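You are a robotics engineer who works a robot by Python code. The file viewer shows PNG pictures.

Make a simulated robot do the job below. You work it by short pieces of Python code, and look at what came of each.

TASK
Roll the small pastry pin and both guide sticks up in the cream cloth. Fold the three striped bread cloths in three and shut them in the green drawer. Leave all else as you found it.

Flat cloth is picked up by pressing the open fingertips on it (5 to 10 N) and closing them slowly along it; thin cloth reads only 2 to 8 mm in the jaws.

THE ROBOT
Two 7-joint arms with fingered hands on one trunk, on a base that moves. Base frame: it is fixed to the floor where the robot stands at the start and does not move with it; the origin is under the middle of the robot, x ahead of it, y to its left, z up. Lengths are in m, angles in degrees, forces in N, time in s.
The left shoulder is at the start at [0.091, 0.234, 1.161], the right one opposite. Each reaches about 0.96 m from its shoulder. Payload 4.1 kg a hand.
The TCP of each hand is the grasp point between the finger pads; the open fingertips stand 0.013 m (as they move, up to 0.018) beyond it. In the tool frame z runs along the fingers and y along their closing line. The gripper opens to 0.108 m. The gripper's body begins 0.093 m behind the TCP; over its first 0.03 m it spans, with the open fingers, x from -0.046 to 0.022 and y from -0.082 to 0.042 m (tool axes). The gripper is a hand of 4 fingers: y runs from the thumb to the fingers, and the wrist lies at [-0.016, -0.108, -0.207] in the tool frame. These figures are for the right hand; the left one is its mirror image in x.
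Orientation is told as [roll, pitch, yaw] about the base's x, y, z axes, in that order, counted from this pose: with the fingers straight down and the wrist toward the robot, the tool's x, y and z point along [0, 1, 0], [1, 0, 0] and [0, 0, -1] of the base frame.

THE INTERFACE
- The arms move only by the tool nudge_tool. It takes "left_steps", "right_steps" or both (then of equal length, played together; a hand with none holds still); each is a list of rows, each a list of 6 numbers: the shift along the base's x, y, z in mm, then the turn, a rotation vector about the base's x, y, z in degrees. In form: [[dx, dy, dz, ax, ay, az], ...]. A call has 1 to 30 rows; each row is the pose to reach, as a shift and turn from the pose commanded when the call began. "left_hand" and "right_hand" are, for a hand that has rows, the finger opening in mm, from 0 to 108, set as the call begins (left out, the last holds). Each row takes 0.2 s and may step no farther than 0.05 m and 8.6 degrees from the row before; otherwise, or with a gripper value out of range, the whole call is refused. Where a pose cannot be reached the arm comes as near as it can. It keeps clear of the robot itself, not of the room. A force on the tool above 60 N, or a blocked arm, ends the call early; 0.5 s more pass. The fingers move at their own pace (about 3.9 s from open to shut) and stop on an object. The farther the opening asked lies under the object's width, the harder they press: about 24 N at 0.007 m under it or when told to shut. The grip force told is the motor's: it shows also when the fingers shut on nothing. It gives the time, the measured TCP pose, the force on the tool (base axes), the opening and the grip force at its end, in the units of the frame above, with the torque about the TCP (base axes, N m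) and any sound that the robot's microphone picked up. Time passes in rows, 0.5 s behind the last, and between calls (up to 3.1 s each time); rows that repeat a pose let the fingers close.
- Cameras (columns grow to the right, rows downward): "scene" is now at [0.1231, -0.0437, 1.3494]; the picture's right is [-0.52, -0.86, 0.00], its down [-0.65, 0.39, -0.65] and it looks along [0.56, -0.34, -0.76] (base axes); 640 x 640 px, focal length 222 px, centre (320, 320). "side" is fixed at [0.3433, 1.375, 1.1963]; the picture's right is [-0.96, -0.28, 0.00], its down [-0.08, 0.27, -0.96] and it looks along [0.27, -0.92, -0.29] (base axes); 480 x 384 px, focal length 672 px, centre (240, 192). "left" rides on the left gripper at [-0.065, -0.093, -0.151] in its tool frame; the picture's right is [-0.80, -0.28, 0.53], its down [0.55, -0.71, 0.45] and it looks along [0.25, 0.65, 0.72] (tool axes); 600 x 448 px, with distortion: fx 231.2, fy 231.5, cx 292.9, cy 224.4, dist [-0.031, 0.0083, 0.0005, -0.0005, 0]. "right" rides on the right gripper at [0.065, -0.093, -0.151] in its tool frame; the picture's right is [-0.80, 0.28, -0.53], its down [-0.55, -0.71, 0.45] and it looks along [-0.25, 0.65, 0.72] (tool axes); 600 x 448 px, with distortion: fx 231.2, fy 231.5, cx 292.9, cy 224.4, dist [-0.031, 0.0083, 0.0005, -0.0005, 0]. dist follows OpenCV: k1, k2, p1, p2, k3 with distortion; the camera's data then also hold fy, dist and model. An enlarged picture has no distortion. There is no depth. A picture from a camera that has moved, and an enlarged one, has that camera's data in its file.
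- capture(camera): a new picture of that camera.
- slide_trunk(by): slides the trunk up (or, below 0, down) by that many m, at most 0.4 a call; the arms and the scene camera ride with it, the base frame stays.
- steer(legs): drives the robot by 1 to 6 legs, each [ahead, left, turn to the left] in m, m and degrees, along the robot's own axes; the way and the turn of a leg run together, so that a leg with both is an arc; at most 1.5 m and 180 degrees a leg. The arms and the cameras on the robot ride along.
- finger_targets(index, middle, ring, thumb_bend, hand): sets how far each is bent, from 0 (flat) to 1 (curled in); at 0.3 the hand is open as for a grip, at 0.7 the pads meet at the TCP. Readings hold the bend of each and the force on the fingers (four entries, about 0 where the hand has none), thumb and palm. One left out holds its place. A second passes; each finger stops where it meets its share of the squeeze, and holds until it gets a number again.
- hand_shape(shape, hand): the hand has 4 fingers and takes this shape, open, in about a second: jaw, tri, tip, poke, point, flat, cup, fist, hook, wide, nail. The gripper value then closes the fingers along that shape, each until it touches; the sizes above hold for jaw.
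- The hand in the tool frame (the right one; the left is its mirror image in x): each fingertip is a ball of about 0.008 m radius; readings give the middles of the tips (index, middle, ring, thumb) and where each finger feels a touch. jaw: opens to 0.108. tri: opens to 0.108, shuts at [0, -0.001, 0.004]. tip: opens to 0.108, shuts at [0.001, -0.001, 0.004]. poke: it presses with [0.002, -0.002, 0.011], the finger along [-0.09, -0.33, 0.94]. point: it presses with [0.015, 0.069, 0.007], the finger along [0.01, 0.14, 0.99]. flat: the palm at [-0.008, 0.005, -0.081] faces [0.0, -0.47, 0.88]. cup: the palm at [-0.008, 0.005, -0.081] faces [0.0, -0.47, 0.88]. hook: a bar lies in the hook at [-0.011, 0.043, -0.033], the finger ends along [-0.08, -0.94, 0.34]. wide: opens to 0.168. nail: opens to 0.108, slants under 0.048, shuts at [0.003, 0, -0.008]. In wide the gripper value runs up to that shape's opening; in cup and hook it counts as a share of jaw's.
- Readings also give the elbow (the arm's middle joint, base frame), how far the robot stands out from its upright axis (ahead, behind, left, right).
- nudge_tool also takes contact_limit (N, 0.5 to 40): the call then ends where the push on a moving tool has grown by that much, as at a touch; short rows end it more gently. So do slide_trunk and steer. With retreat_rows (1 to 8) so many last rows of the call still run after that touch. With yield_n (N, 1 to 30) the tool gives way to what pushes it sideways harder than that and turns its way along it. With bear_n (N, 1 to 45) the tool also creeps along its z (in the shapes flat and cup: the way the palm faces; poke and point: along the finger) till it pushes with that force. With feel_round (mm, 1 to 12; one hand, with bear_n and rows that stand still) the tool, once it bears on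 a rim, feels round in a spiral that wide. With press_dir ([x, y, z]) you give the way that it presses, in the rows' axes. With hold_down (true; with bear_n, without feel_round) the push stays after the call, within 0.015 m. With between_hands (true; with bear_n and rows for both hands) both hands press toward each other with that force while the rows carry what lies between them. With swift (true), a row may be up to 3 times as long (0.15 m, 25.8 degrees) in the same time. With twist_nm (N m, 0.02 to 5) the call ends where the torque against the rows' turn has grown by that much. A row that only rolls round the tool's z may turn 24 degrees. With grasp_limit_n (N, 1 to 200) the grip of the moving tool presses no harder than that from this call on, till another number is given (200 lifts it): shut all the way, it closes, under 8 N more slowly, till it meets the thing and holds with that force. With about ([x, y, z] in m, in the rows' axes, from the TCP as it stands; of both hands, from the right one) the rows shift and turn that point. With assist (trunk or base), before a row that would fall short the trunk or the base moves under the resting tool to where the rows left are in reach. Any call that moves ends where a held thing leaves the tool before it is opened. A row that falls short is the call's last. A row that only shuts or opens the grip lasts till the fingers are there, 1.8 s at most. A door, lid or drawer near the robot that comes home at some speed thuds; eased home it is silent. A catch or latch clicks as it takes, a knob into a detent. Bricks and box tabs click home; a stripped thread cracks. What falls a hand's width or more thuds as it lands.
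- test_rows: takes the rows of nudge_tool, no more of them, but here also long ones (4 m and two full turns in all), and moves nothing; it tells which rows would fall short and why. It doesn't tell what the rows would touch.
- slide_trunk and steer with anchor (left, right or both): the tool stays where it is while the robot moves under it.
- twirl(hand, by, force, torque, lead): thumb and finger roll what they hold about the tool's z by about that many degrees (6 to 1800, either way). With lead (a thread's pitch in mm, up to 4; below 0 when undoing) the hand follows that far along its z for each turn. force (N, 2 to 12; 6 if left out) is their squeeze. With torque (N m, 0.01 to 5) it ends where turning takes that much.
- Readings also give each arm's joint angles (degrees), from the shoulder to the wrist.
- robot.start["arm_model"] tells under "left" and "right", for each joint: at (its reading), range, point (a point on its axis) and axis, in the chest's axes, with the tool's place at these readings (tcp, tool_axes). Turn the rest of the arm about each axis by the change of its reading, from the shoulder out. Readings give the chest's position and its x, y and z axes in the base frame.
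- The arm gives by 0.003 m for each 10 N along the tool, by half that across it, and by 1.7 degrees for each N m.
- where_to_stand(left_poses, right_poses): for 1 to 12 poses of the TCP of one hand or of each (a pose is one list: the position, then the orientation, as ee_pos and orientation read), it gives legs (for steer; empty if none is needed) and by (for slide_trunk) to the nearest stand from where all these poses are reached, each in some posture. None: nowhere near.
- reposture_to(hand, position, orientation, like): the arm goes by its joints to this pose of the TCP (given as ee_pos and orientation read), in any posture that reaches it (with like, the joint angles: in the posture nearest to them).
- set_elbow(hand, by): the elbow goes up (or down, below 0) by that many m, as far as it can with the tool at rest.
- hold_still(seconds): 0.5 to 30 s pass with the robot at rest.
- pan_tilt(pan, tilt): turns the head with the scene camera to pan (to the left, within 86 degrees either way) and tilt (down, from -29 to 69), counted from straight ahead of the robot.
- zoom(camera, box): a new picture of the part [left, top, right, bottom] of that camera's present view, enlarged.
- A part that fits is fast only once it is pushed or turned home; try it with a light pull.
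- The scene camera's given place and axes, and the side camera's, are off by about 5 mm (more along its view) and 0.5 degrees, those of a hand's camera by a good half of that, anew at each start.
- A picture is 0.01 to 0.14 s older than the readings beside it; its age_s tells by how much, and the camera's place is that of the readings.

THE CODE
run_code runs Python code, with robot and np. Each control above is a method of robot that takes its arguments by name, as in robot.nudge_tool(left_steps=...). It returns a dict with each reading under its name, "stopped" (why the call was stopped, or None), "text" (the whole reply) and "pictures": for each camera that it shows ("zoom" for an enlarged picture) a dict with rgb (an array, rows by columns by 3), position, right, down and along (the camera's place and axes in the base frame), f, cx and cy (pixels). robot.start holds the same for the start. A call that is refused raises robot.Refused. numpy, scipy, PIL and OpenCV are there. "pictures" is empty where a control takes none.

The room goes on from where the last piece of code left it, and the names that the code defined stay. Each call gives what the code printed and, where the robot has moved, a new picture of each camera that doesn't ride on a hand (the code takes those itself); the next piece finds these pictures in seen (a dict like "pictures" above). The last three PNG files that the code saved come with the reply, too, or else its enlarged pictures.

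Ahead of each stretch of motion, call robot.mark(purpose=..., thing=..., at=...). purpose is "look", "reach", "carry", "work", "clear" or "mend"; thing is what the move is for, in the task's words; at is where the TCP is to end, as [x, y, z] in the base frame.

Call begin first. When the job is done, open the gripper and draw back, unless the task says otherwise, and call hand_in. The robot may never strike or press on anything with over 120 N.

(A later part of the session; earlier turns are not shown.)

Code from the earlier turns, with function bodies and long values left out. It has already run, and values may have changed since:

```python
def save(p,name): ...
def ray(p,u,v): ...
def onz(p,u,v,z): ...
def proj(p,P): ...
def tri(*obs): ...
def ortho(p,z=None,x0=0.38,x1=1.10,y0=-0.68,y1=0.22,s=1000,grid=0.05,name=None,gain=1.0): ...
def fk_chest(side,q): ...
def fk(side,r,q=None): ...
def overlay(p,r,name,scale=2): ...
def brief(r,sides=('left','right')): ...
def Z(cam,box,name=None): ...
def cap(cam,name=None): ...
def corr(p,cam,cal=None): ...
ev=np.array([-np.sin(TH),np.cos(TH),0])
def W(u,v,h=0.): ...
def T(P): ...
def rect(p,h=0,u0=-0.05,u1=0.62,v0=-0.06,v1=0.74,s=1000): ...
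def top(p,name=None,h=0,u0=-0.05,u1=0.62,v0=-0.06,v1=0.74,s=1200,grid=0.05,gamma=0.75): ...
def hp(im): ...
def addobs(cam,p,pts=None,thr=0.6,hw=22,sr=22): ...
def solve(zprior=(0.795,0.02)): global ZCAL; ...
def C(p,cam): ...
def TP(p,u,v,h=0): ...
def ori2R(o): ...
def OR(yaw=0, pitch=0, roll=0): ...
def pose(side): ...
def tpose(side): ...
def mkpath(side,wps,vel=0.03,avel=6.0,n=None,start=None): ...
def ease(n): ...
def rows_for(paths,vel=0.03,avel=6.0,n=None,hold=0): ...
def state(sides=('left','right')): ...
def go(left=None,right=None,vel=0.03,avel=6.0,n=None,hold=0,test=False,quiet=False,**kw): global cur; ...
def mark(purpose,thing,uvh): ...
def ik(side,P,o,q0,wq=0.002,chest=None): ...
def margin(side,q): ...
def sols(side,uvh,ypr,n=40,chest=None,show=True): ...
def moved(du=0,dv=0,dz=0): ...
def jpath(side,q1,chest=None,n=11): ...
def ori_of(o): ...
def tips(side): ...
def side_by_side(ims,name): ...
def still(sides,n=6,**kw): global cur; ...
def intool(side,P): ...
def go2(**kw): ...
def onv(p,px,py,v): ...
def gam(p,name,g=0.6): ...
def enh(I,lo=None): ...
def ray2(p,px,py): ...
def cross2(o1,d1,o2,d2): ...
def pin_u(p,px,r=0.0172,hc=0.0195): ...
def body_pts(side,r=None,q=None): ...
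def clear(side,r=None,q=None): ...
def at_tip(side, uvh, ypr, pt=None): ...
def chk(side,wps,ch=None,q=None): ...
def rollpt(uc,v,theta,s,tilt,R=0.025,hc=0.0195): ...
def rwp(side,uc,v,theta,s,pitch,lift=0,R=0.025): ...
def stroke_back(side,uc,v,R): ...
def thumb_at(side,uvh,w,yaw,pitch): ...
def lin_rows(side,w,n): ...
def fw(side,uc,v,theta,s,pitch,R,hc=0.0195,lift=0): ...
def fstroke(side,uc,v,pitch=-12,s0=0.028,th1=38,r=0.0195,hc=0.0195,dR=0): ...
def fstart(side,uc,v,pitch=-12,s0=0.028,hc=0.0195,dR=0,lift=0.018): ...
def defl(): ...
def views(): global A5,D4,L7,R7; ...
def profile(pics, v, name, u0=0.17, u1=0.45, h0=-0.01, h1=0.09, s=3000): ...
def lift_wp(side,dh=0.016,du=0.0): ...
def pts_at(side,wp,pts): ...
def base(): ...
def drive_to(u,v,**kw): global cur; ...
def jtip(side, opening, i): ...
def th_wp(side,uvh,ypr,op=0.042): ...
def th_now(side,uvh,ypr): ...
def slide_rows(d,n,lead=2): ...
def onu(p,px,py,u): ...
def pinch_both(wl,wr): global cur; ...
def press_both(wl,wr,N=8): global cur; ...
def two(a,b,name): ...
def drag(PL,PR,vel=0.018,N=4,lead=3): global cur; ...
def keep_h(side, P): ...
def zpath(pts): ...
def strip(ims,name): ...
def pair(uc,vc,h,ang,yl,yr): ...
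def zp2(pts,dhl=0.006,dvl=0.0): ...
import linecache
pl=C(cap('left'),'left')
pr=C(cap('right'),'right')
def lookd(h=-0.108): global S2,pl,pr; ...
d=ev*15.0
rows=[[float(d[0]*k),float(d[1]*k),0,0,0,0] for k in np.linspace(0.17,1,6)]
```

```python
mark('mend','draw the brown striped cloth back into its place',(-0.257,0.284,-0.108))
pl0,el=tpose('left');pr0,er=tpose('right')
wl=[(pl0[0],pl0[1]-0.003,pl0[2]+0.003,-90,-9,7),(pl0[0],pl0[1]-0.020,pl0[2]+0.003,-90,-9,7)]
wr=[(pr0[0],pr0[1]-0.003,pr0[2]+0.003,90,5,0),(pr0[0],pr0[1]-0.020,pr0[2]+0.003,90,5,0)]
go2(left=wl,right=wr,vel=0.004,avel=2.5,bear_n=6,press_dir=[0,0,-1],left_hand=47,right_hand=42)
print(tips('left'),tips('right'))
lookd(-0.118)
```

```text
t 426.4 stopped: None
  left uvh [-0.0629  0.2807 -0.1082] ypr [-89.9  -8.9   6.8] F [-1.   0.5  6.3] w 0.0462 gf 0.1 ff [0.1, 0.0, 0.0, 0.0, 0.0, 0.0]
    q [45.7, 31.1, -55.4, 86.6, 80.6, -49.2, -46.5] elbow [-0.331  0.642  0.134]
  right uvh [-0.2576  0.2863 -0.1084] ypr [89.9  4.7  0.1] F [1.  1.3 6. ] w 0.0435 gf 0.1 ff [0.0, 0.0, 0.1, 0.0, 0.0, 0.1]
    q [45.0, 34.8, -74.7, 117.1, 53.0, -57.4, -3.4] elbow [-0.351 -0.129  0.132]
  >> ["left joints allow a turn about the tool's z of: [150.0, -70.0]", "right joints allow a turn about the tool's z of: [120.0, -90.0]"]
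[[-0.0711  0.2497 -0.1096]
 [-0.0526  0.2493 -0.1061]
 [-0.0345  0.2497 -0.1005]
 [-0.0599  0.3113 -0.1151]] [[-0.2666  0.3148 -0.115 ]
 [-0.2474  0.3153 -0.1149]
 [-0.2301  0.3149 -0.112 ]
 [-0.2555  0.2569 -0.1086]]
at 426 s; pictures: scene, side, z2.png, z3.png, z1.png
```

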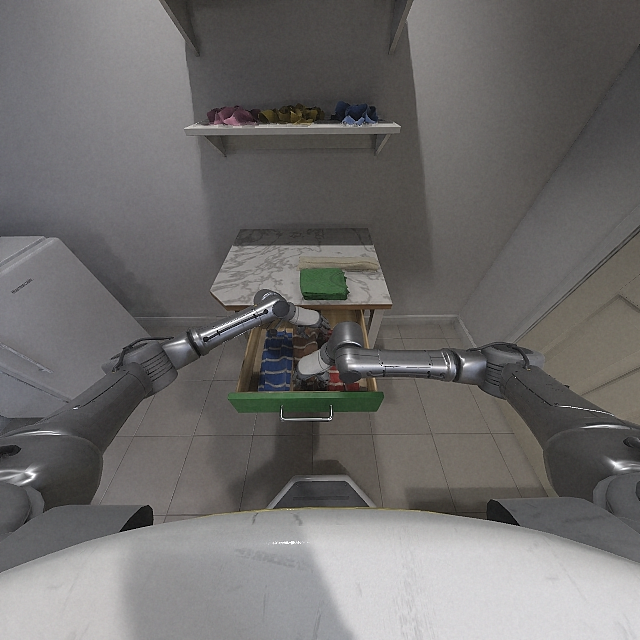

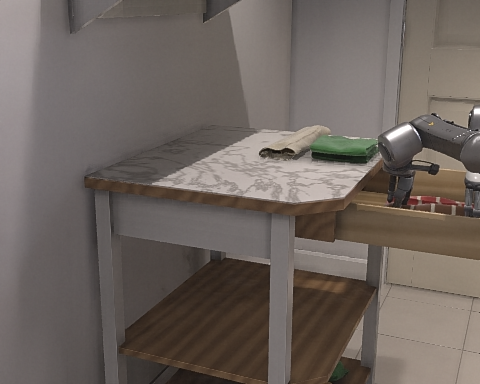

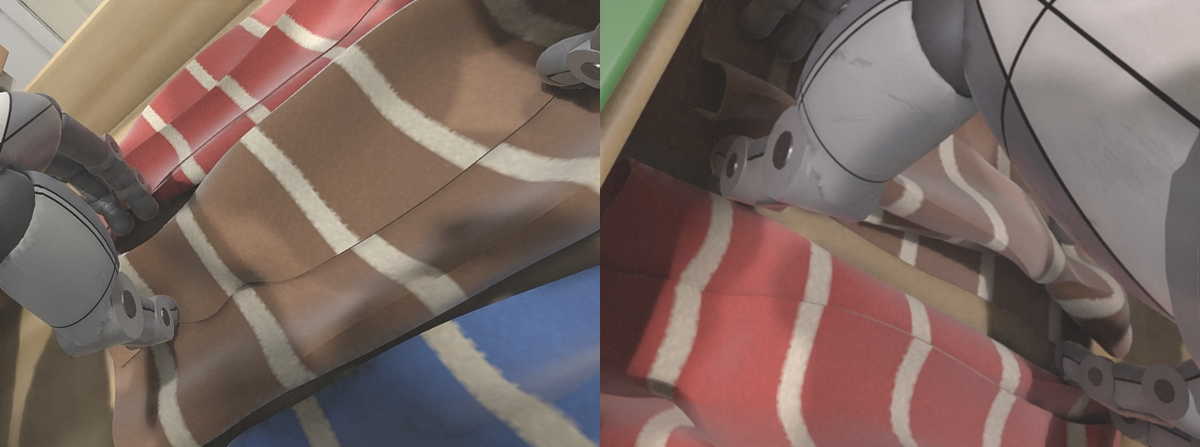

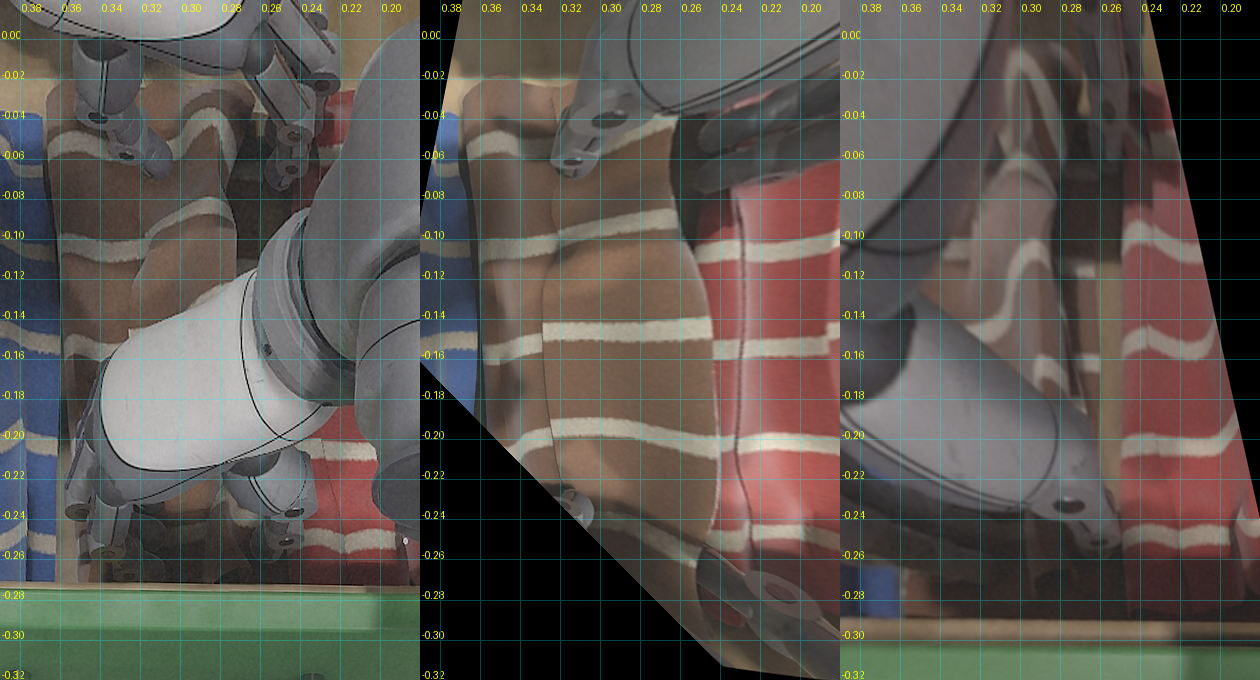

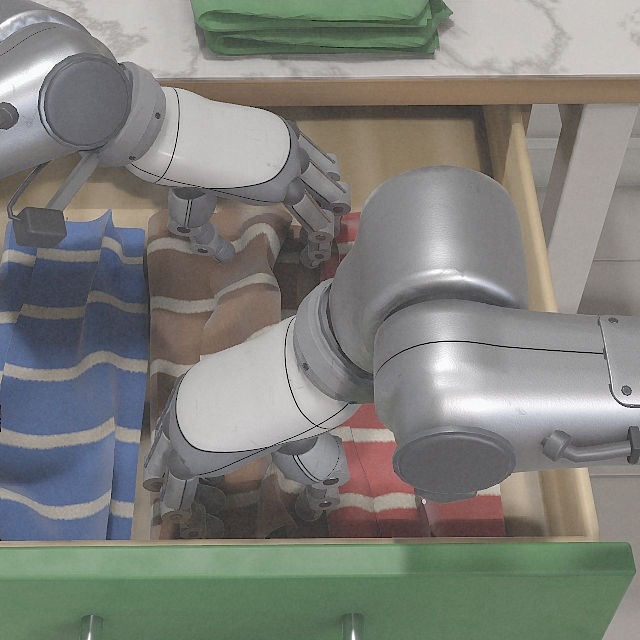

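```python
mark('mend','flatten the ridge in the brown striped cloth',(-0.257,0.305,-0.103))
go2(left=[(-0.062,0.286,-0.098,-90,-2,7)],right=[(-0.257,0.284,-0.097,90,0,0)],vel=0.012)
still(['left','right'],n=1,left_hand=0,right_hand=0,grasp_limit_n=12)
print(tips('left'),tips('right'))
lookd(-0.118)
```

```text
t 427.6 stopped: None
  left uvh [-0.0626  0.285  -0.1011] ypr [-89.9  -2.4   7.1] F [-1.1 -1.5  0.1] w 0.0462 gf 0.1 ff [0.1, 0.0, 0.0, 0.1, 0.0, 0.0]
    q [48.2, 31.4, -58.4, 89.0, 74.2, -52.6, -38.9] elbow [-0.321  0.639  0.145]
  right uvh [-0.2561  0.2806 -0.1002] ypr [89.9  0.9  0.3] F [-0.7  0.2  0.3] w 0.0433 gf 0.2 ff [0.0, 0.1, 0.0, 0.0, 0.0, 0.0]
    q [43.8, 37.3, -73.1, 118.7, 54.9, -54.0, -5.6] elbow [-0.359 -0.146  0.135]
  >> ["left joints allow a turn about the tool's z of: [150.0, -70.0]", "right joints allow a turn about the tool's z of: [130.0, -90.0]"]
t 430.7 stopped: None
  left uvh [-0.0625  0.285  -0.1009] ypr [-89.9  -2.4   7.2] F [-0.9 -1.6  0.3] w 0.0 gf 12.1 ff [0.0, 0.1, 0.1, 0.0, 0.0, 0.0]
    q [48.2, 31.4, -58.3, 88.9, 74.3, -52.5, -39.0] elbow [-0.321  0.639  0.145]
  right uvh [-0.2567  0.2811 -0.1003] ypr [89.9  0.9  0.3] F [-0.7 -0.2 -0.1] w 0.0 gf 12.1 ff [0.1, 0.0, 0.0, 0.0, 0.0, 0.0]
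    q [43.8, 37.2, -73.1, 118.7, 54.8, -54.1, -5.6] elbow [-0.359 -0.145  0.135]
[[-0.0698  0.2812 -0.1056]
 [-0.0537  0.281  -0.1063]
 [-0.0348  0.2839 -0.0983]
 [-0.0624  0.2968 -0.106 ]] [[-0.2651  0.2844 -0.1045]
 [-0.2467  0.2844 -0.1062]
 [-0.2298  0.2814 -0.1012]
 [-0.2581  0.2722 -0.1048]]
at 431 s; pictures: scene, side, z2.png, z3.png, z1.png
```

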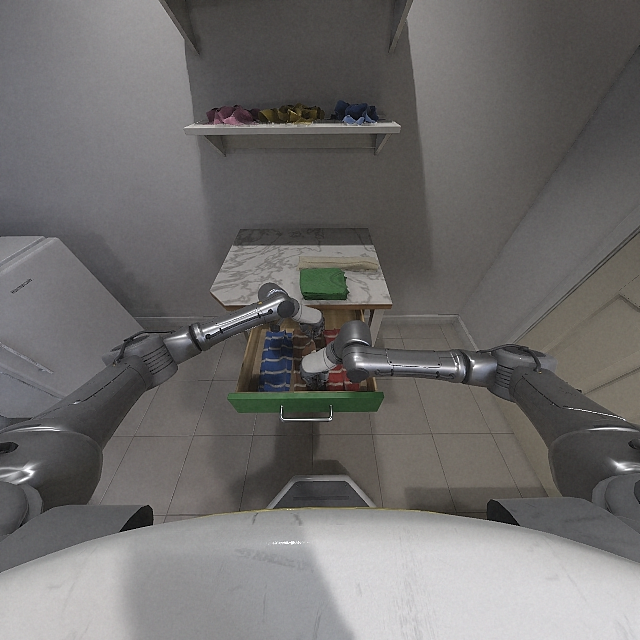

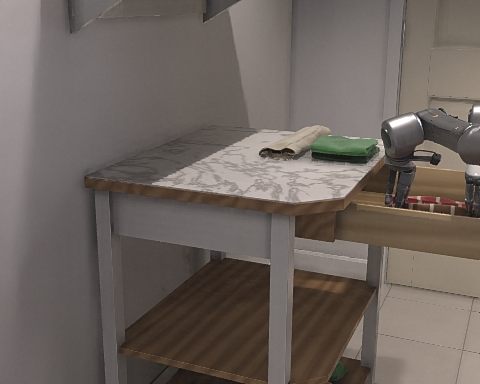

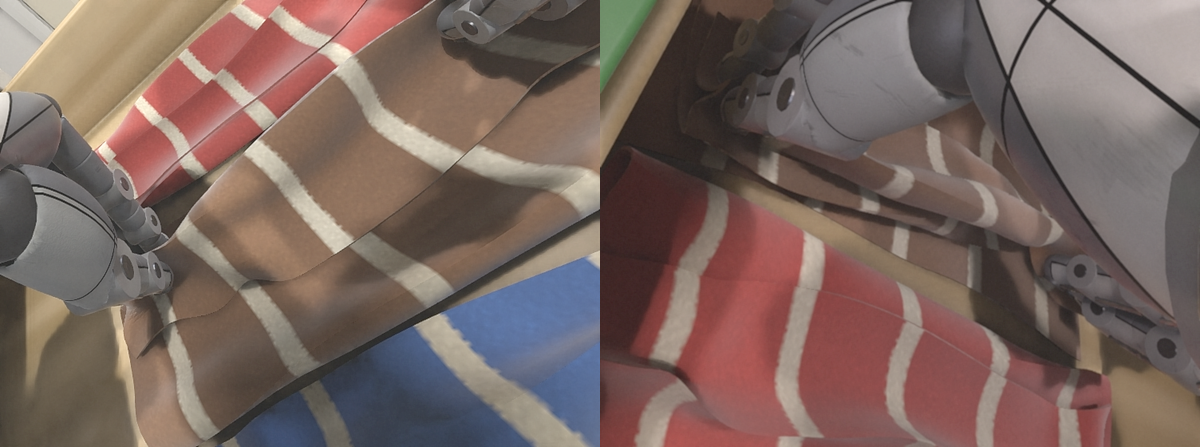

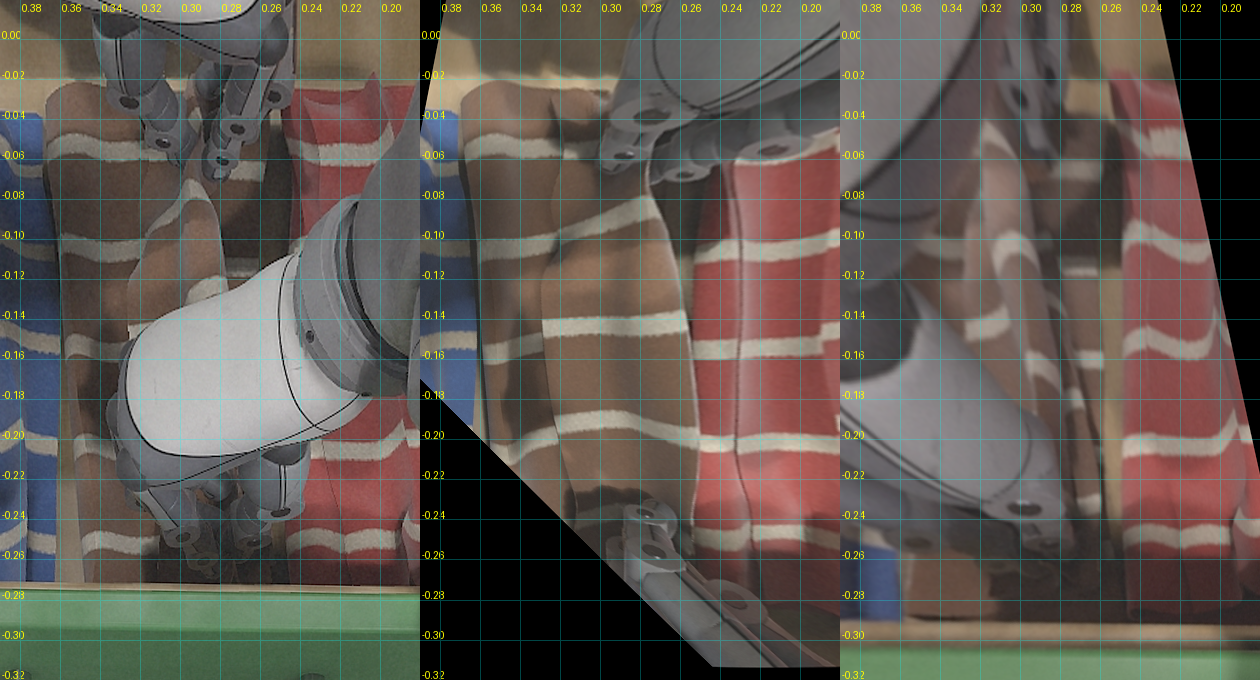

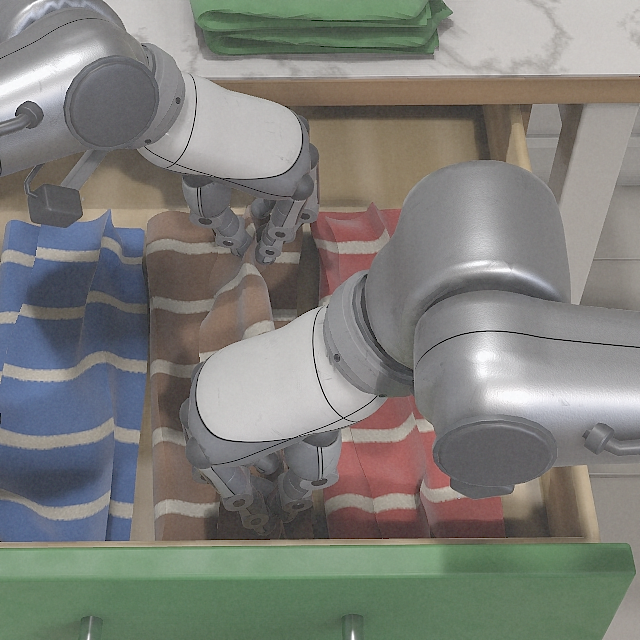

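```python
go2(left=[(-0.062,0.294,-0.103,-90,0,7),(-0.062,0.311,-0.103,-90,2,7)],right=[(-0.257,0.292,-0.103,90,-1,0),(-0.257,0.311,-0.103,90,-3,0)],vel=0.006)
lookd(-0.118)
```

```text
t 432.6 stopped: None
  left uvh [-0.0616  0.3102 -0.1025] ypr [-89.9   1.5   7.1] F [-0.3 -2.6  0.7] w 0.0 gf 12.2 ff [0.0, 0.1, 0.1, 0.1, 0.0, 0.0]
    q [48.8, 33.3, -59.3, 89.7, 73.3, -55.0, -38.1] elbow [-0.32   0.649  0.153]
  right uvh [-0.2571  0.311  -0.103 ] ypr [90.2 -2.8 -0.2] F [ 1.  -2.4  0.4] w 0.0 gf 12.2 ff [0.1, 0.0, 0.0, 0.0, 0.1, 0.0]
    q [42.7, 34.2, -72.9, 116.6, 53.3, -51.2, -6.2] elbow [-0.361 -0.129  0.12 ]
  >> ["left joints allow a turn about the tool's z of: [150.0, -70.0]", "right joints allow a turn about the tool's z of: [120.0, -80.0]"]
at 433 s; pictures: scene, side, z2.png, z3.png, z1.png
```

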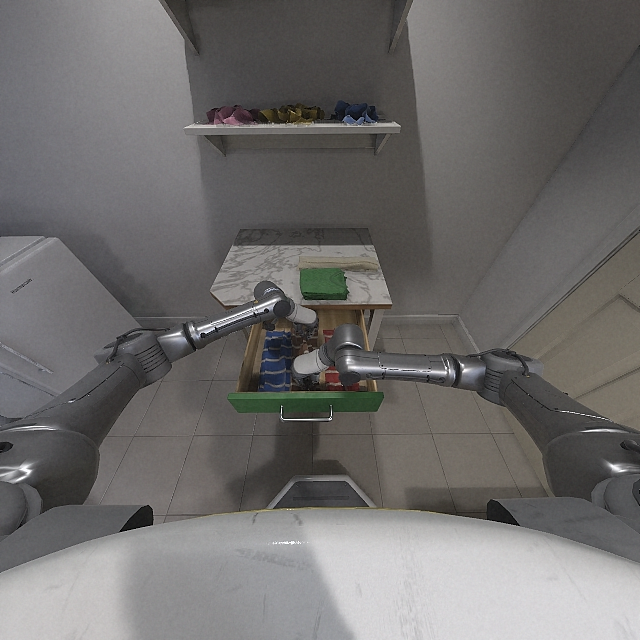

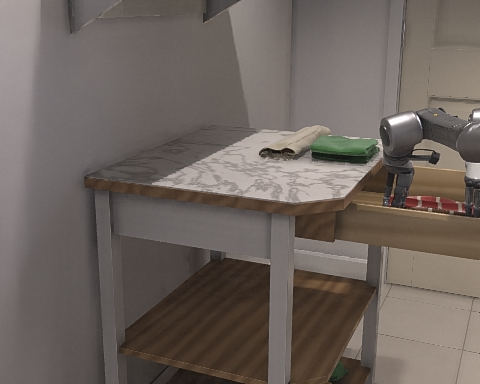

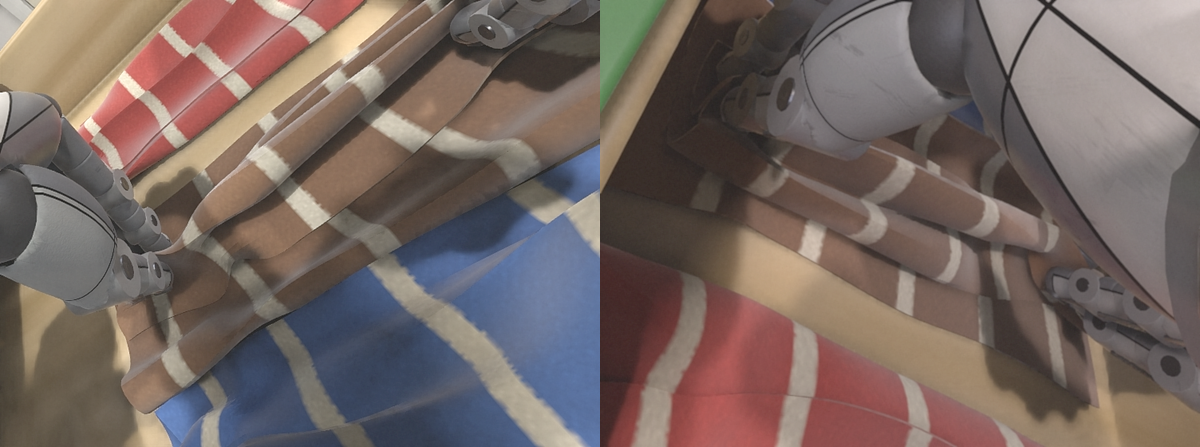

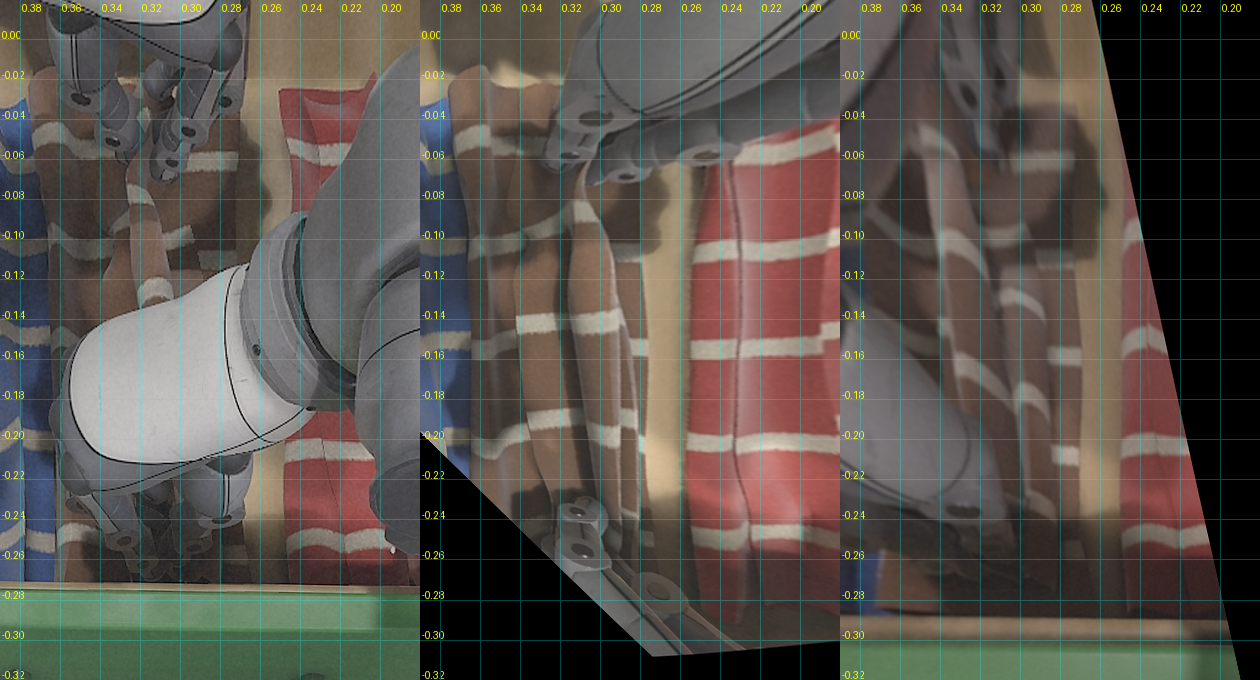

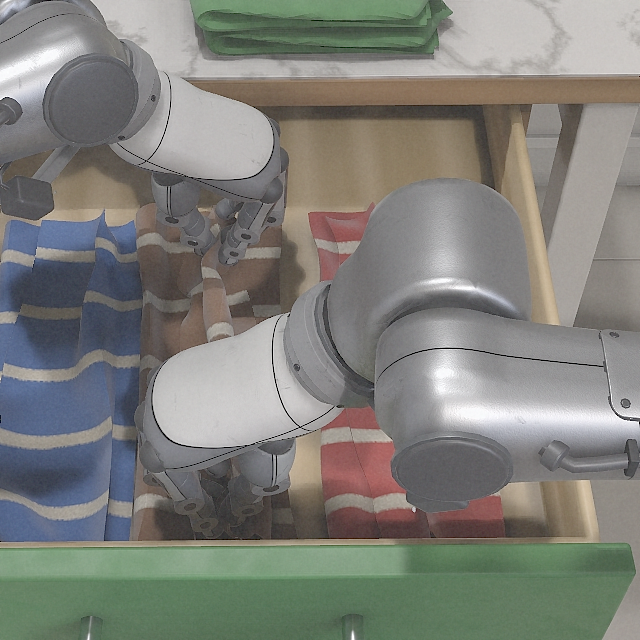

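```python
a=C(Z('scene',[252,322,312,392]),'scene');b=C(Z('scene',[310,322,370,392]),'scene')
strip([top(a,None,h=-0.118,u0=-0.30,u1=0.01,v0=0.33,v1=0.50,s=3000,grid=0.02),top(b,None,h=-0.118,u0=-0.30,u1=0.01,v0=0.11,v1=0.28,s=3000,grid=0.02)],'z1.png')
two(pl,pr,'z2.png')
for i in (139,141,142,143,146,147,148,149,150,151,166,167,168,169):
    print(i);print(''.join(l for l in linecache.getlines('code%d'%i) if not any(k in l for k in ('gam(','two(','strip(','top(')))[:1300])
```

```text
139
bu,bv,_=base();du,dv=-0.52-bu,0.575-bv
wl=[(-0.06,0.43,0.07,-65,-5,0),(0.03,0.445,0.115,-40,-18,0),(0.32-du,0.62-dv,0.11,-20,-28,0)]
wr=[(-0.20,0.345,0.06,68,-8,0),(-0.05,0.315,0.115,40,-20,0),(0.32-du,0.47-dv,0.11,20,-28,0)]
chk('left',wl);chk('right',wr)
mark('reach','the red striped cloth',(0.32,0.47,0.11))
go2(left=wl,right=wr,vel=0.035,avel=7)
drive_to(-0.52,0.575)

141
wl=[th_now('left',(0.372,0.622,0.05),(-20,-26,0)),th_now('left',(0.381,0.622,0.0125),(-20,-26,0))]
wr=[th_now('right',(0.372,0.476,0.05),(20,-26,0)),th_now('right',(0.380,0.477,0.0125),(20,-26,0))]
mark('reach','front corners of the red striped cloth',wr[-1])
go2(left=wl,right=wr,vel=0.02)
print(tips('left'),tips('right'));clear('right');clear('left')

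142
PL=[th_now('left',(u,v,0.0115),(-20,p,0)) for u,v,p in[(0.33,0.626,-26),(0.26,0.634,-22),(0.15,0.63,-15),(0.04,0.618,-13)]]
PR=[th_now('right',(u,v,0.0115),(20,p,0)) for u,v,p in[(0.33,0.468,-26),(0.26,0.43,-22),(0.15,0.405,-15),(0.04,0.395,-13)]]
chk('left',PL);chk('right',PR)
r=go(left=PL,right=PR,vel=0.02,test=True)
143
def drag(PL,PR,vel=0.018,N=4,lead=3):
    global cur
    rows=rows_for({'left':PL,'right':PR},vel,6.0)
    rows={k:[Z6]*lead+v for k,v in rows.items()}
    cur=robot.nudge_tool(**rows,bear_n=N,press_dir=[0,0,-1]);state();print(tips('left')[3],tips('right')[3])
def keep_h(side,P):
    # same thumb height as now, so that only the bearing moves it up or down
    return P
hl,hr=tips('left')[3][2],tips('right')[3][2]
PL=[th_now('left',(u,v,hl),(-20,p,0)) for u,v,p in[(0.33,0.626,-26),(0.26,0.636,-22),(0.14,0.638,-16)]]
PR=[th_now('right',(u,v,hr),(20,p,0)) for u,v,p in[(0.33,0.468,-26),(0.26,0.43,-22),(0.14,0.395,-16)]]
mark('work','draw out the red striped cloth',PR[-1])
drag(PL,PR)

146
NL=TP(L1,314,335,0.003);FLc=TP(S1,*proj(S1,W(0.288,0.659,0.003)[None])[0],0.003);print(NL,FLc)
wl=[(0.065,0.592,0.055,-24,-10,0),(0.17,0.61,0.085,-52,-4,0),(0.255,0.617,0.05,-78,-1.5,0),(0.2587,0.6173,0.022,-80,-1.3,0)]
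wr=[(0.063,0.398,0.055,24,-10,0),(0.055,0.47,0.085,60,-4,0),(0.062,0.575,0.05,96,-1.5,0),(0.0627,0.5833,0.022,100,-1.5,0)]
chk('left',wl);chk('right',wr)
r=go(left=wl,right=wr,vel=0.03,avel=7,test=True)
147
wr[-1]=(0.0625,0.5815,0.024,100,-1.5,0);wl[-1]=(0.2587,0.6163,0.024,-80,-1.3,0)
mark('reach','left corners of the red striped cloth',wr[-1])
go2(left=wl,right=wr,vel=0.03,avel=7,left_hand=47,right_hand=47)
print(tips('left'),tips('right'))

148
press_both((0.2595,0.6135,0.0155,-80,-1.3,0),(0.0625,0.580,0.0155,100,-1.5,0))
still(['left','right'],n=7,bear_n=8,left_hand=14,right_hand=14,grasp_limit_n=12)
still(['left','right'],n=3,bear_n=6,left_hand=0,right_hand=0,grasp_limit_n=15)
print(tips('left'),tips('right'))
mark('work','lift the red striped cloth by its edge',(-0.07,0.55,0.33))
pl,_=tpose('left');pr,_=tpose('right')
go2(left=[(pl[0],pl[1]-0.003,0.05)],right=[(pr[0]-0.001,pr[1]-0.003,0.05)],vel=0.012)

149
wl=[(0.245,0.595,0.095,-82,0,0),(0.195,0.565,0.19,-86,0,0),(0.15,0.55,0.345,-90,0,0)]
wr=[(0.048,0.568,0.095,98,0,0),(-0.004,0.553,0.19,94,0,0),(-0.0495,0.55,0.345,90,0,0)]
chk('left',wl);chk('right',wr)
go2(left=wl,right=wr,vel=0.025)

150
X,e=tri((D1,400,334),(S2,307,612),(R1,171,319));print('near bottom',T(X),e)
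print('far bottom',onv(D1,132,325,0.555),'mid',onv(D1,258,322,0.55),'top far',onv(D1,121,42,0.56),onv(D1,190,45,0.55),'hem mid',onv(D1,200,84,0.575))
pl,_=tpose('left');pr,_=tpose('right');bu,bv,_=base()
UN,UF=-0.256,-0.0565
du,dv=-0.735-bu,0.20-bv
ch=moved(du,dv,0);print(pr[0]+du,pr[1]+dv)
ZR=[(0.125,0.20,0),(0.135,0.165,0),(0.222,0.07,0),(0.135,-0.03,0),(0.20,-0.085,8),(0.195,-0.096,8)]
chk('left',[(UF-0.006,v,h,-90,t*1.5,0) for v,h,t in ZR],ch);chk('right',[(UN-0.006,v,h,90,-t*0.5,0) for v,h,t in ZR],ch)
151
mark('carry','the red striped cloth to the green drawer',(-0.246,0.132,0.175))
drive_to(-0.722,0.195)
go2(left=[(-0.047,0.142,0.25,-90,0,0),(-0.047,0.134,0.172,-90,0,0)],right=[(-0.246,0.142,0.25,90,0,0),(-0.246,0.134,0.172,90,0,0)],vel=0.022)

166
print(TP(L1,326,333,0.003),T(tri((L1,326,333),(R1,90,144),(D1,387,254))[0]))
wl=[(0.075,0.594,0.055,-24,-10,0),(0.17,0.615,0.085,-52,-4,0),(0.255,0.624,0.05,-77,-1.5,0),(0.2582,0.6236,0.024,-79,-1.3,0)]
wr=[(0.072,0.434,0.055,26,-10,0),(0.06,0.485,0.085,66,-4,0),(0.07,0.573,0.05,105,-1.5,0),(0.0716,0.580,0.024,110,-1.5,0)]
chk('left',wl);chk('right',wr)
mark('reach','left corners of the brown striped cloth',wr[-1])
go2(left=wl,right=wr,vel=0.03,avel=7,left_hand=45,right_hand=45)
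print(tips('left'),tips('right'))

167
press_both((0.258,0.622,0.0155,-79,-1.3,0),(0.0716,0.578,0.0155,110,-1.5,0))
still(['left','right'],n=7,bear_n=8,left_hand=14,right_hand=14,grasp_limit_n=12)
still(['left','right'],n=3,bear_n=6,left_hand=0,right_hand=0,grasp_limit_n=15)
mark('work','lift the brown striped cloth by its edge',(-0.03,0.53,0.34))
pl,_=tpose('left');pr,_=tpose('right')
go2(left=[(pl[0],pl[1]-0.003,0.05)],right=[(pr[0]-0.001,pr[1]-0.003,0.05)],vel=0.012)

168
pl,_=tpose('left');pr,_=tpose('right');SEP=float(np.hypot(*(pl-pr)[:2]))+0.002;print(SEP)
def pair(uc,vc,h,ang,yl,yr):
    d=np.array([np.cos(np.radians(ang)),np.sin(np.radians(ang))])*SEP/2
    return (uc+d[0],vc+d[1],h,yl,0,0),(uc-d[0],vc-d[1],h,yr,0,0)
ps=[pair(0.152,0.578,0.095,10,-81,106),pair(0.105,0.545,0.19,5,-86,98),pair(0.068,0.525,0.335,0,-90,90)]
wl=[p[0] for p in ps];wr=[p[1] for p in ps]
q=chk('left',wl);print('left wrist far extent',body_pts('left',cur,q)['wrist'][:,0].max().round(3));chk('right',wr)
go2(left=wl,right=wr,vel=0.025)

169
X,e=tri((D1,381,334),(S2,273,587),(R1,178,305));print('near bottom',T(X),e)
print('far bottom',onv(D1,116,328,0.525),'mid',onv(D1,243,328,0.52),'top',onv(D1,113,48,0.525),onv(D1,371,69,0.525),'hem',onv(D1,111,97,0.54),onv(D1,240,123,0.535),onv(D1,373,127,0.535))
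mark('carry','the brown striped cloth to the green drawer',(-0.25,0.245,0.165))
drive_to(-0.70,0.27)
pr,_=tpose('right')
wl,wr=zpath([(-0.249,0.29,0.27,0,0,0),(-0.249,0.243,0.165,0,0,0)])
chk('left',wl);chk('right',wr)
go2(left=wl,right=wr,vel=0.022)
at 433 s; pictures: z1.png, z2.png
```

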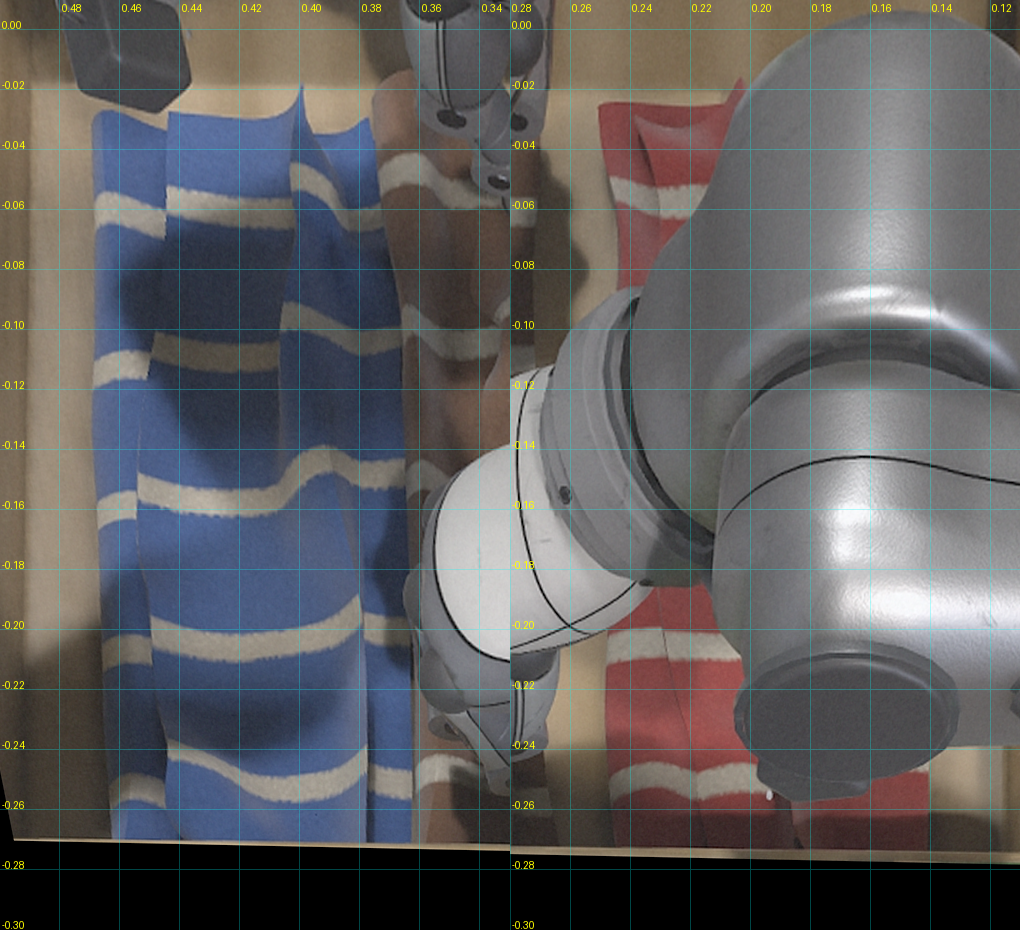

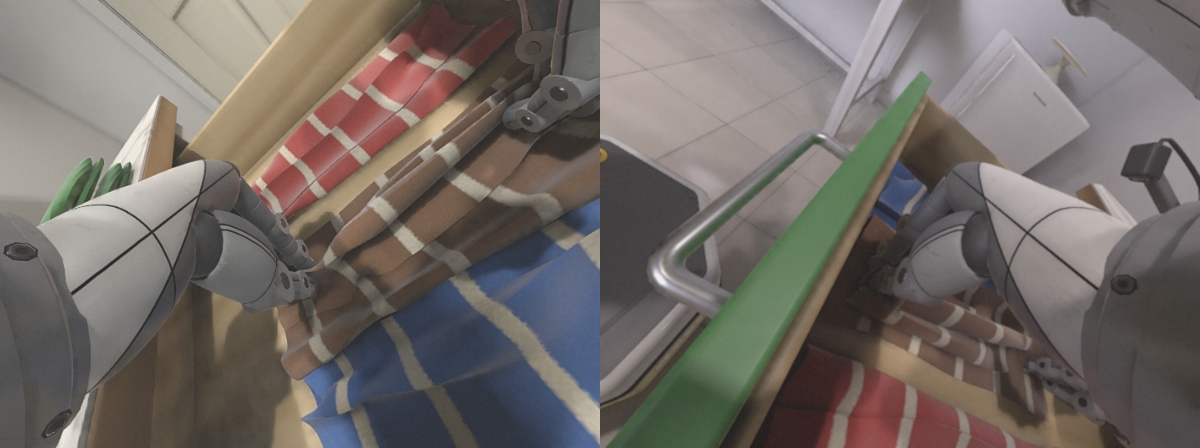

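```python
A=C(Z('left',[300,90,520,300]),'left');B=C(Z('right',[230,240,450,420]),'right')
gam(A,'z1.png');gam(B,'z2.png')
for p in (A,B): print(T(np.array(p['position'])).round(3))
```

```text
[-0.144  0.398  0.039]
[-0.322  0.213  0.044]
at 433 s; pictures: z1.png, z2.png
```

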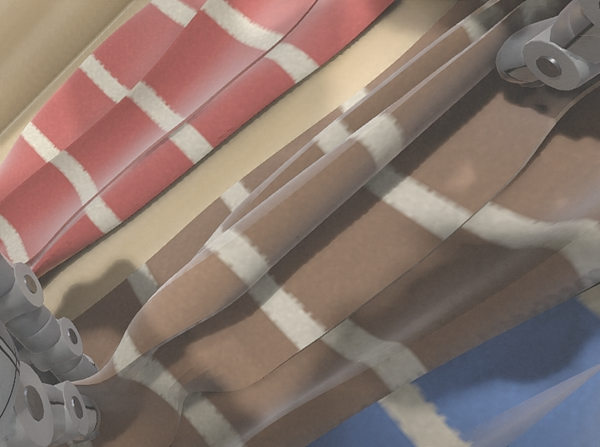

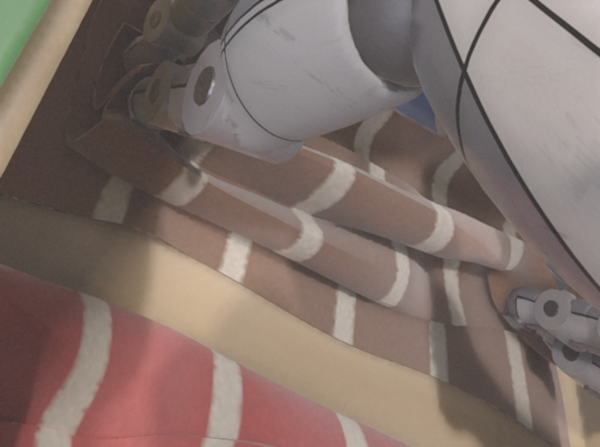

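```python
for nm,a,b in [('tube s4',(322,134),(312,232)),('tube s3',(222,228),(401,268)),('crest s4',(372,124),(345,170)),('crest s3',(222,240),(443,214)),('crest s2',(124,348),(515,240)),('bottom s3',(228,188),(343,340)),('bottom s4',(352,96),(230,278))]:
    X,e=tri((A,)+a,(B,)+b);print(nm,T(X).round(3),np.round(e,4))
for nm,b in [('fold s2',(458,323)),('tube foot s3',(388,304)),('tube foot s4',(285,258)),('tube foot s5',(175,200))]:
    print(nm,TP(B,*b,-0.119).round(3),TP(B,*b,-0.113).round(3))
```

```text
tube s4 [-0.186  0.292 -0.107] [0.0013 0.0013]
tube s3 [-0.143  0.297 -0.106] [0.0005 0.0005]
crest s4 [-0.19  0.31 -0.09] [0.0002 0.0002]
crest s3 [-0.142  0.314 -0.087] [0.0012 0.0012]
crest s2 [-0.098  0.323 -0.088] [0.0005 0.0005]
bottom s3 [-0.154  0.271 -0.123] [0.0001 0.0001]
bottom s4 [-0.205  0.272 -0.124] [0.0003 0.0003]
fold s2 [-0.095  0.296 -0.119] [-0.104  0.293 -0.113]
tube foot s3 [-0.136  0.289 -0.119] [-0.142  0.286 -0.113]
tube foot s4 [-0.187  0.285 -0.119] [-0.192  0.282 -0.113]
tube foot s5 [-0.234  0.284 -0.119] [-0.238  0.282 -0.113]
at 433 s; pictures: none, as the robot has not moved
```

```python
mark('mend','take the brown striped cloth at its second fold',(-0.243,0.289,-0.108))
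still(['left','right'],n=1,left_hand=19,right_hand=19)
wl=[(-0.064,0.309,-0.076,-90,1,6),(-0.10,0.299,-0.068,-90,0,3),(-0.130,0.294,-0.074,-90,0,1)]
wr=[(-0.257,0.309,-0.076,90,-2,0),(-0.250,0.297,-0.068,90,-1,0),(-0.243,0.289,-0.074,90,0,0)]
go2(left=wl,right=wr,vel=0.018)
lookd(-0.112)
print(tips('left'),tips('right'))
```

```text
t 433.8 stopped: None
  left uvh [-0.0615  0.3103 -0.1027] ypr [-89.9   1.5   7. ] F [-0.2 -2.4  0.1] w 0.021 gf 0.0 ff [0.1, 0.0, 0.0, 0.0, 0.1, 0.0]
    q [48.8, 33.2, -59.3, 89.7, 73.3, -55.0, -38.1] elbow [-0.32   0.649  0.153]
  right uvh [-0.2571  0.3112 -0.1032] ypr [90.2 -2.8 -0.2] F [ 1.  -2.  -0.4] w 0.0197 gf 0.0 ff [0.0, 0.1, 0.1, 0.0, 0.1, 0.0]
    q [42.7, 34.2, -72.9, 116.6, 53.2, -51.2, -6.2] elbow [-0.361 -0.129  0.12 ]
t 435.7 stopped: None
  left uvh [-0.1302  0.2943 -0.0743] ypr [-90.1   0.1   0.9] F [-0.7 -1.   0. ] w 0.021 gf 0.0 ff [0.1, 0.0, 0.1, 0.1, 0.0, 0.1]
    q [46.6, 36.4, -58.6, 102.6, 73.3, -59.1, -27.3] elbow [-0.333  0.672  0.151]
  right uvh [-0.2423  0.2895 -0.0742] ypr [90.2 -0.2 -0.1] F [-0.1 -1.6 -0.6] w 0.0191 gf 0.1 ff [0.0, 0.1, 0.0, 0.0, 0.1, 0.0]
    q [46.4, 37.3, -71.4, 119.0, 57.8, -54.5, -5.6] elbow [-0.346 -0.142  0.147]
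  >> ["left joints allow a turn about the tool's z of: [140.0, -80.0]", "right joints allow a turn about the tool's z of: [120.0, -80.0]"]
[[-0.1384  0.2767 -0.0782]
 [-0.1198  0.2768 -0.0783]
 [-0.1025  0.2765 -0.0744]
 [-0.1288  0.313  -0.077 ]] [[-0.2505  0.3075 -0.0787]
 [-0.2324  0.3067 -0.0782]
 [-0.2141  0.3077 -0.0744]
 [-0.2413  0.272  -0.077 ]]
at 436 s; pictures: scene, side, z2.png, z3.png, z1.png
```

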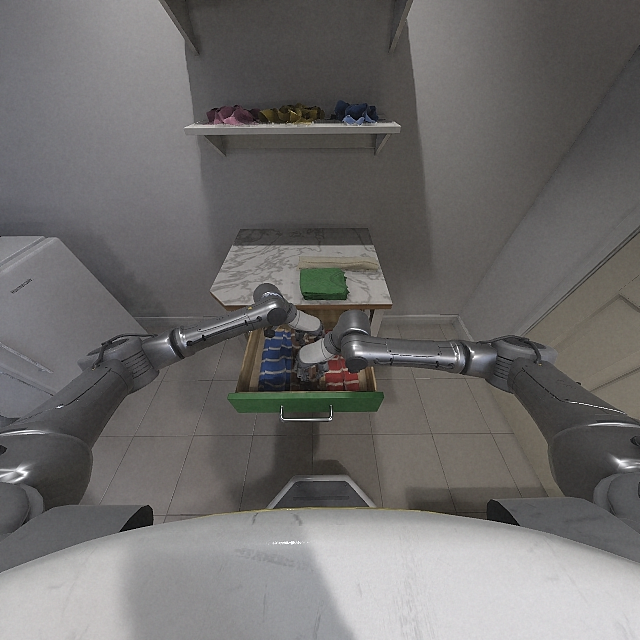

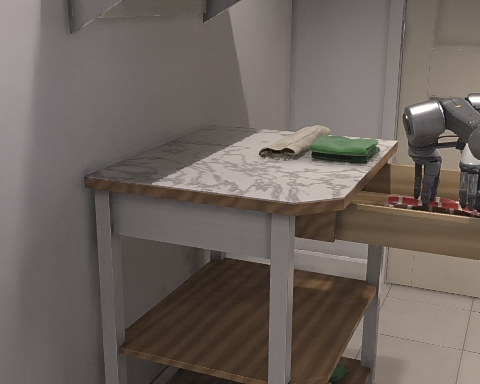

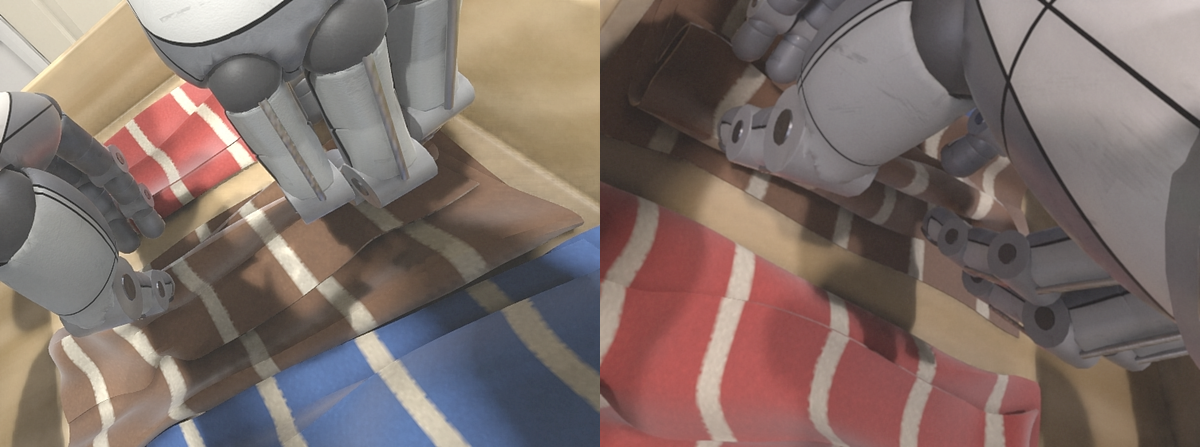

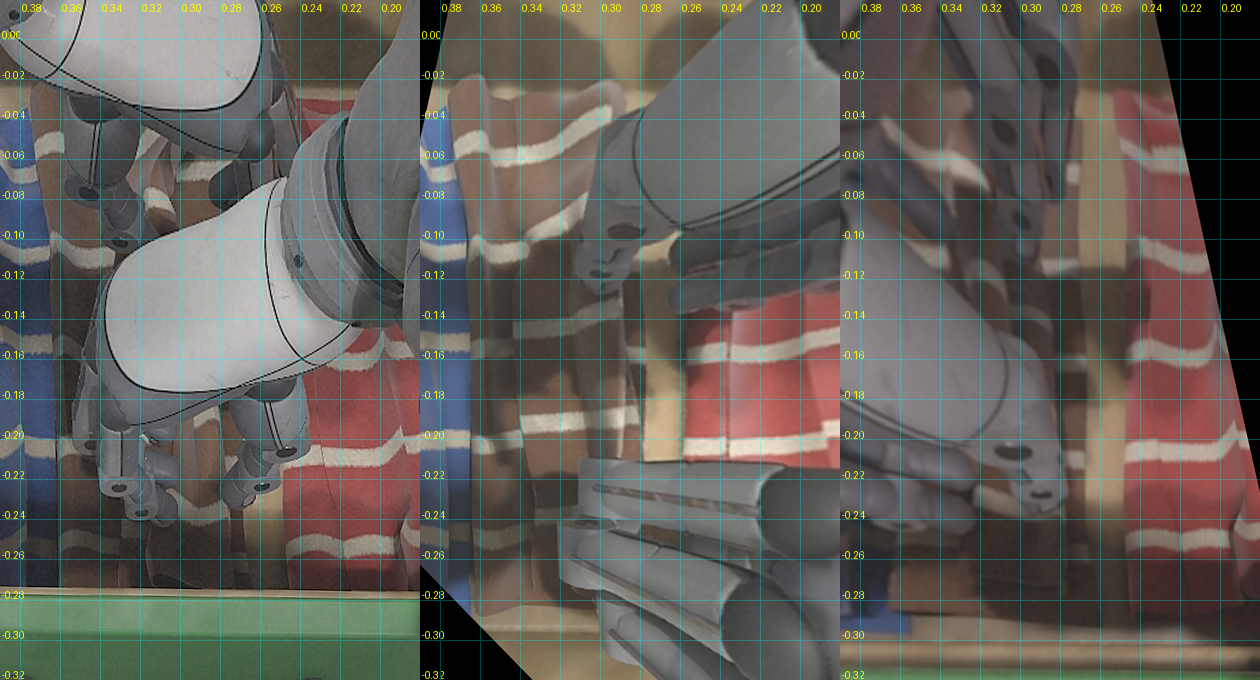

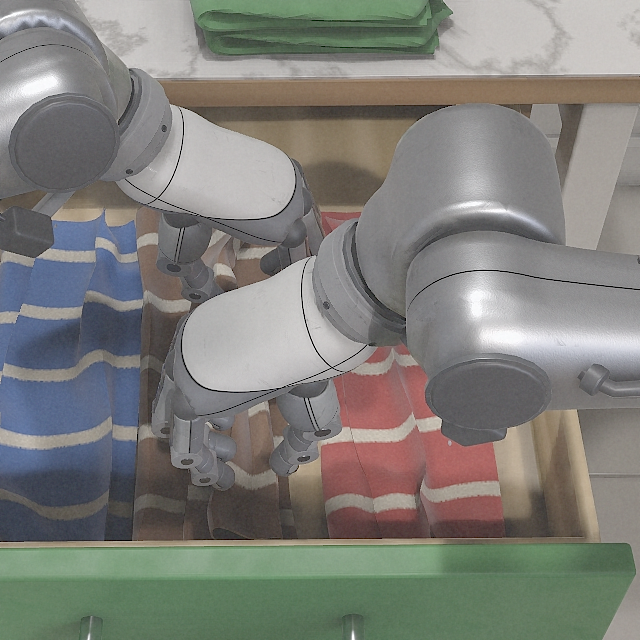

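```python
A=C(Z('left',[290,150,560,400]),'left');B=C(Z('right',[220,230,450,400]),'right');S3=C(Z('scene',[292,345,332,392]),'scene')
gam(A,'z1.png');gam(B,'z2.png');gam(S3,'z3.png')
for p in (A,B): print(T(np.array(p['position'])).round(3))
```

```text
[-0.197  0.385  0.073]
[-0.306  0.198  0.077]
at 436 s; pictures: z1.png, z2.png, z3.png
```

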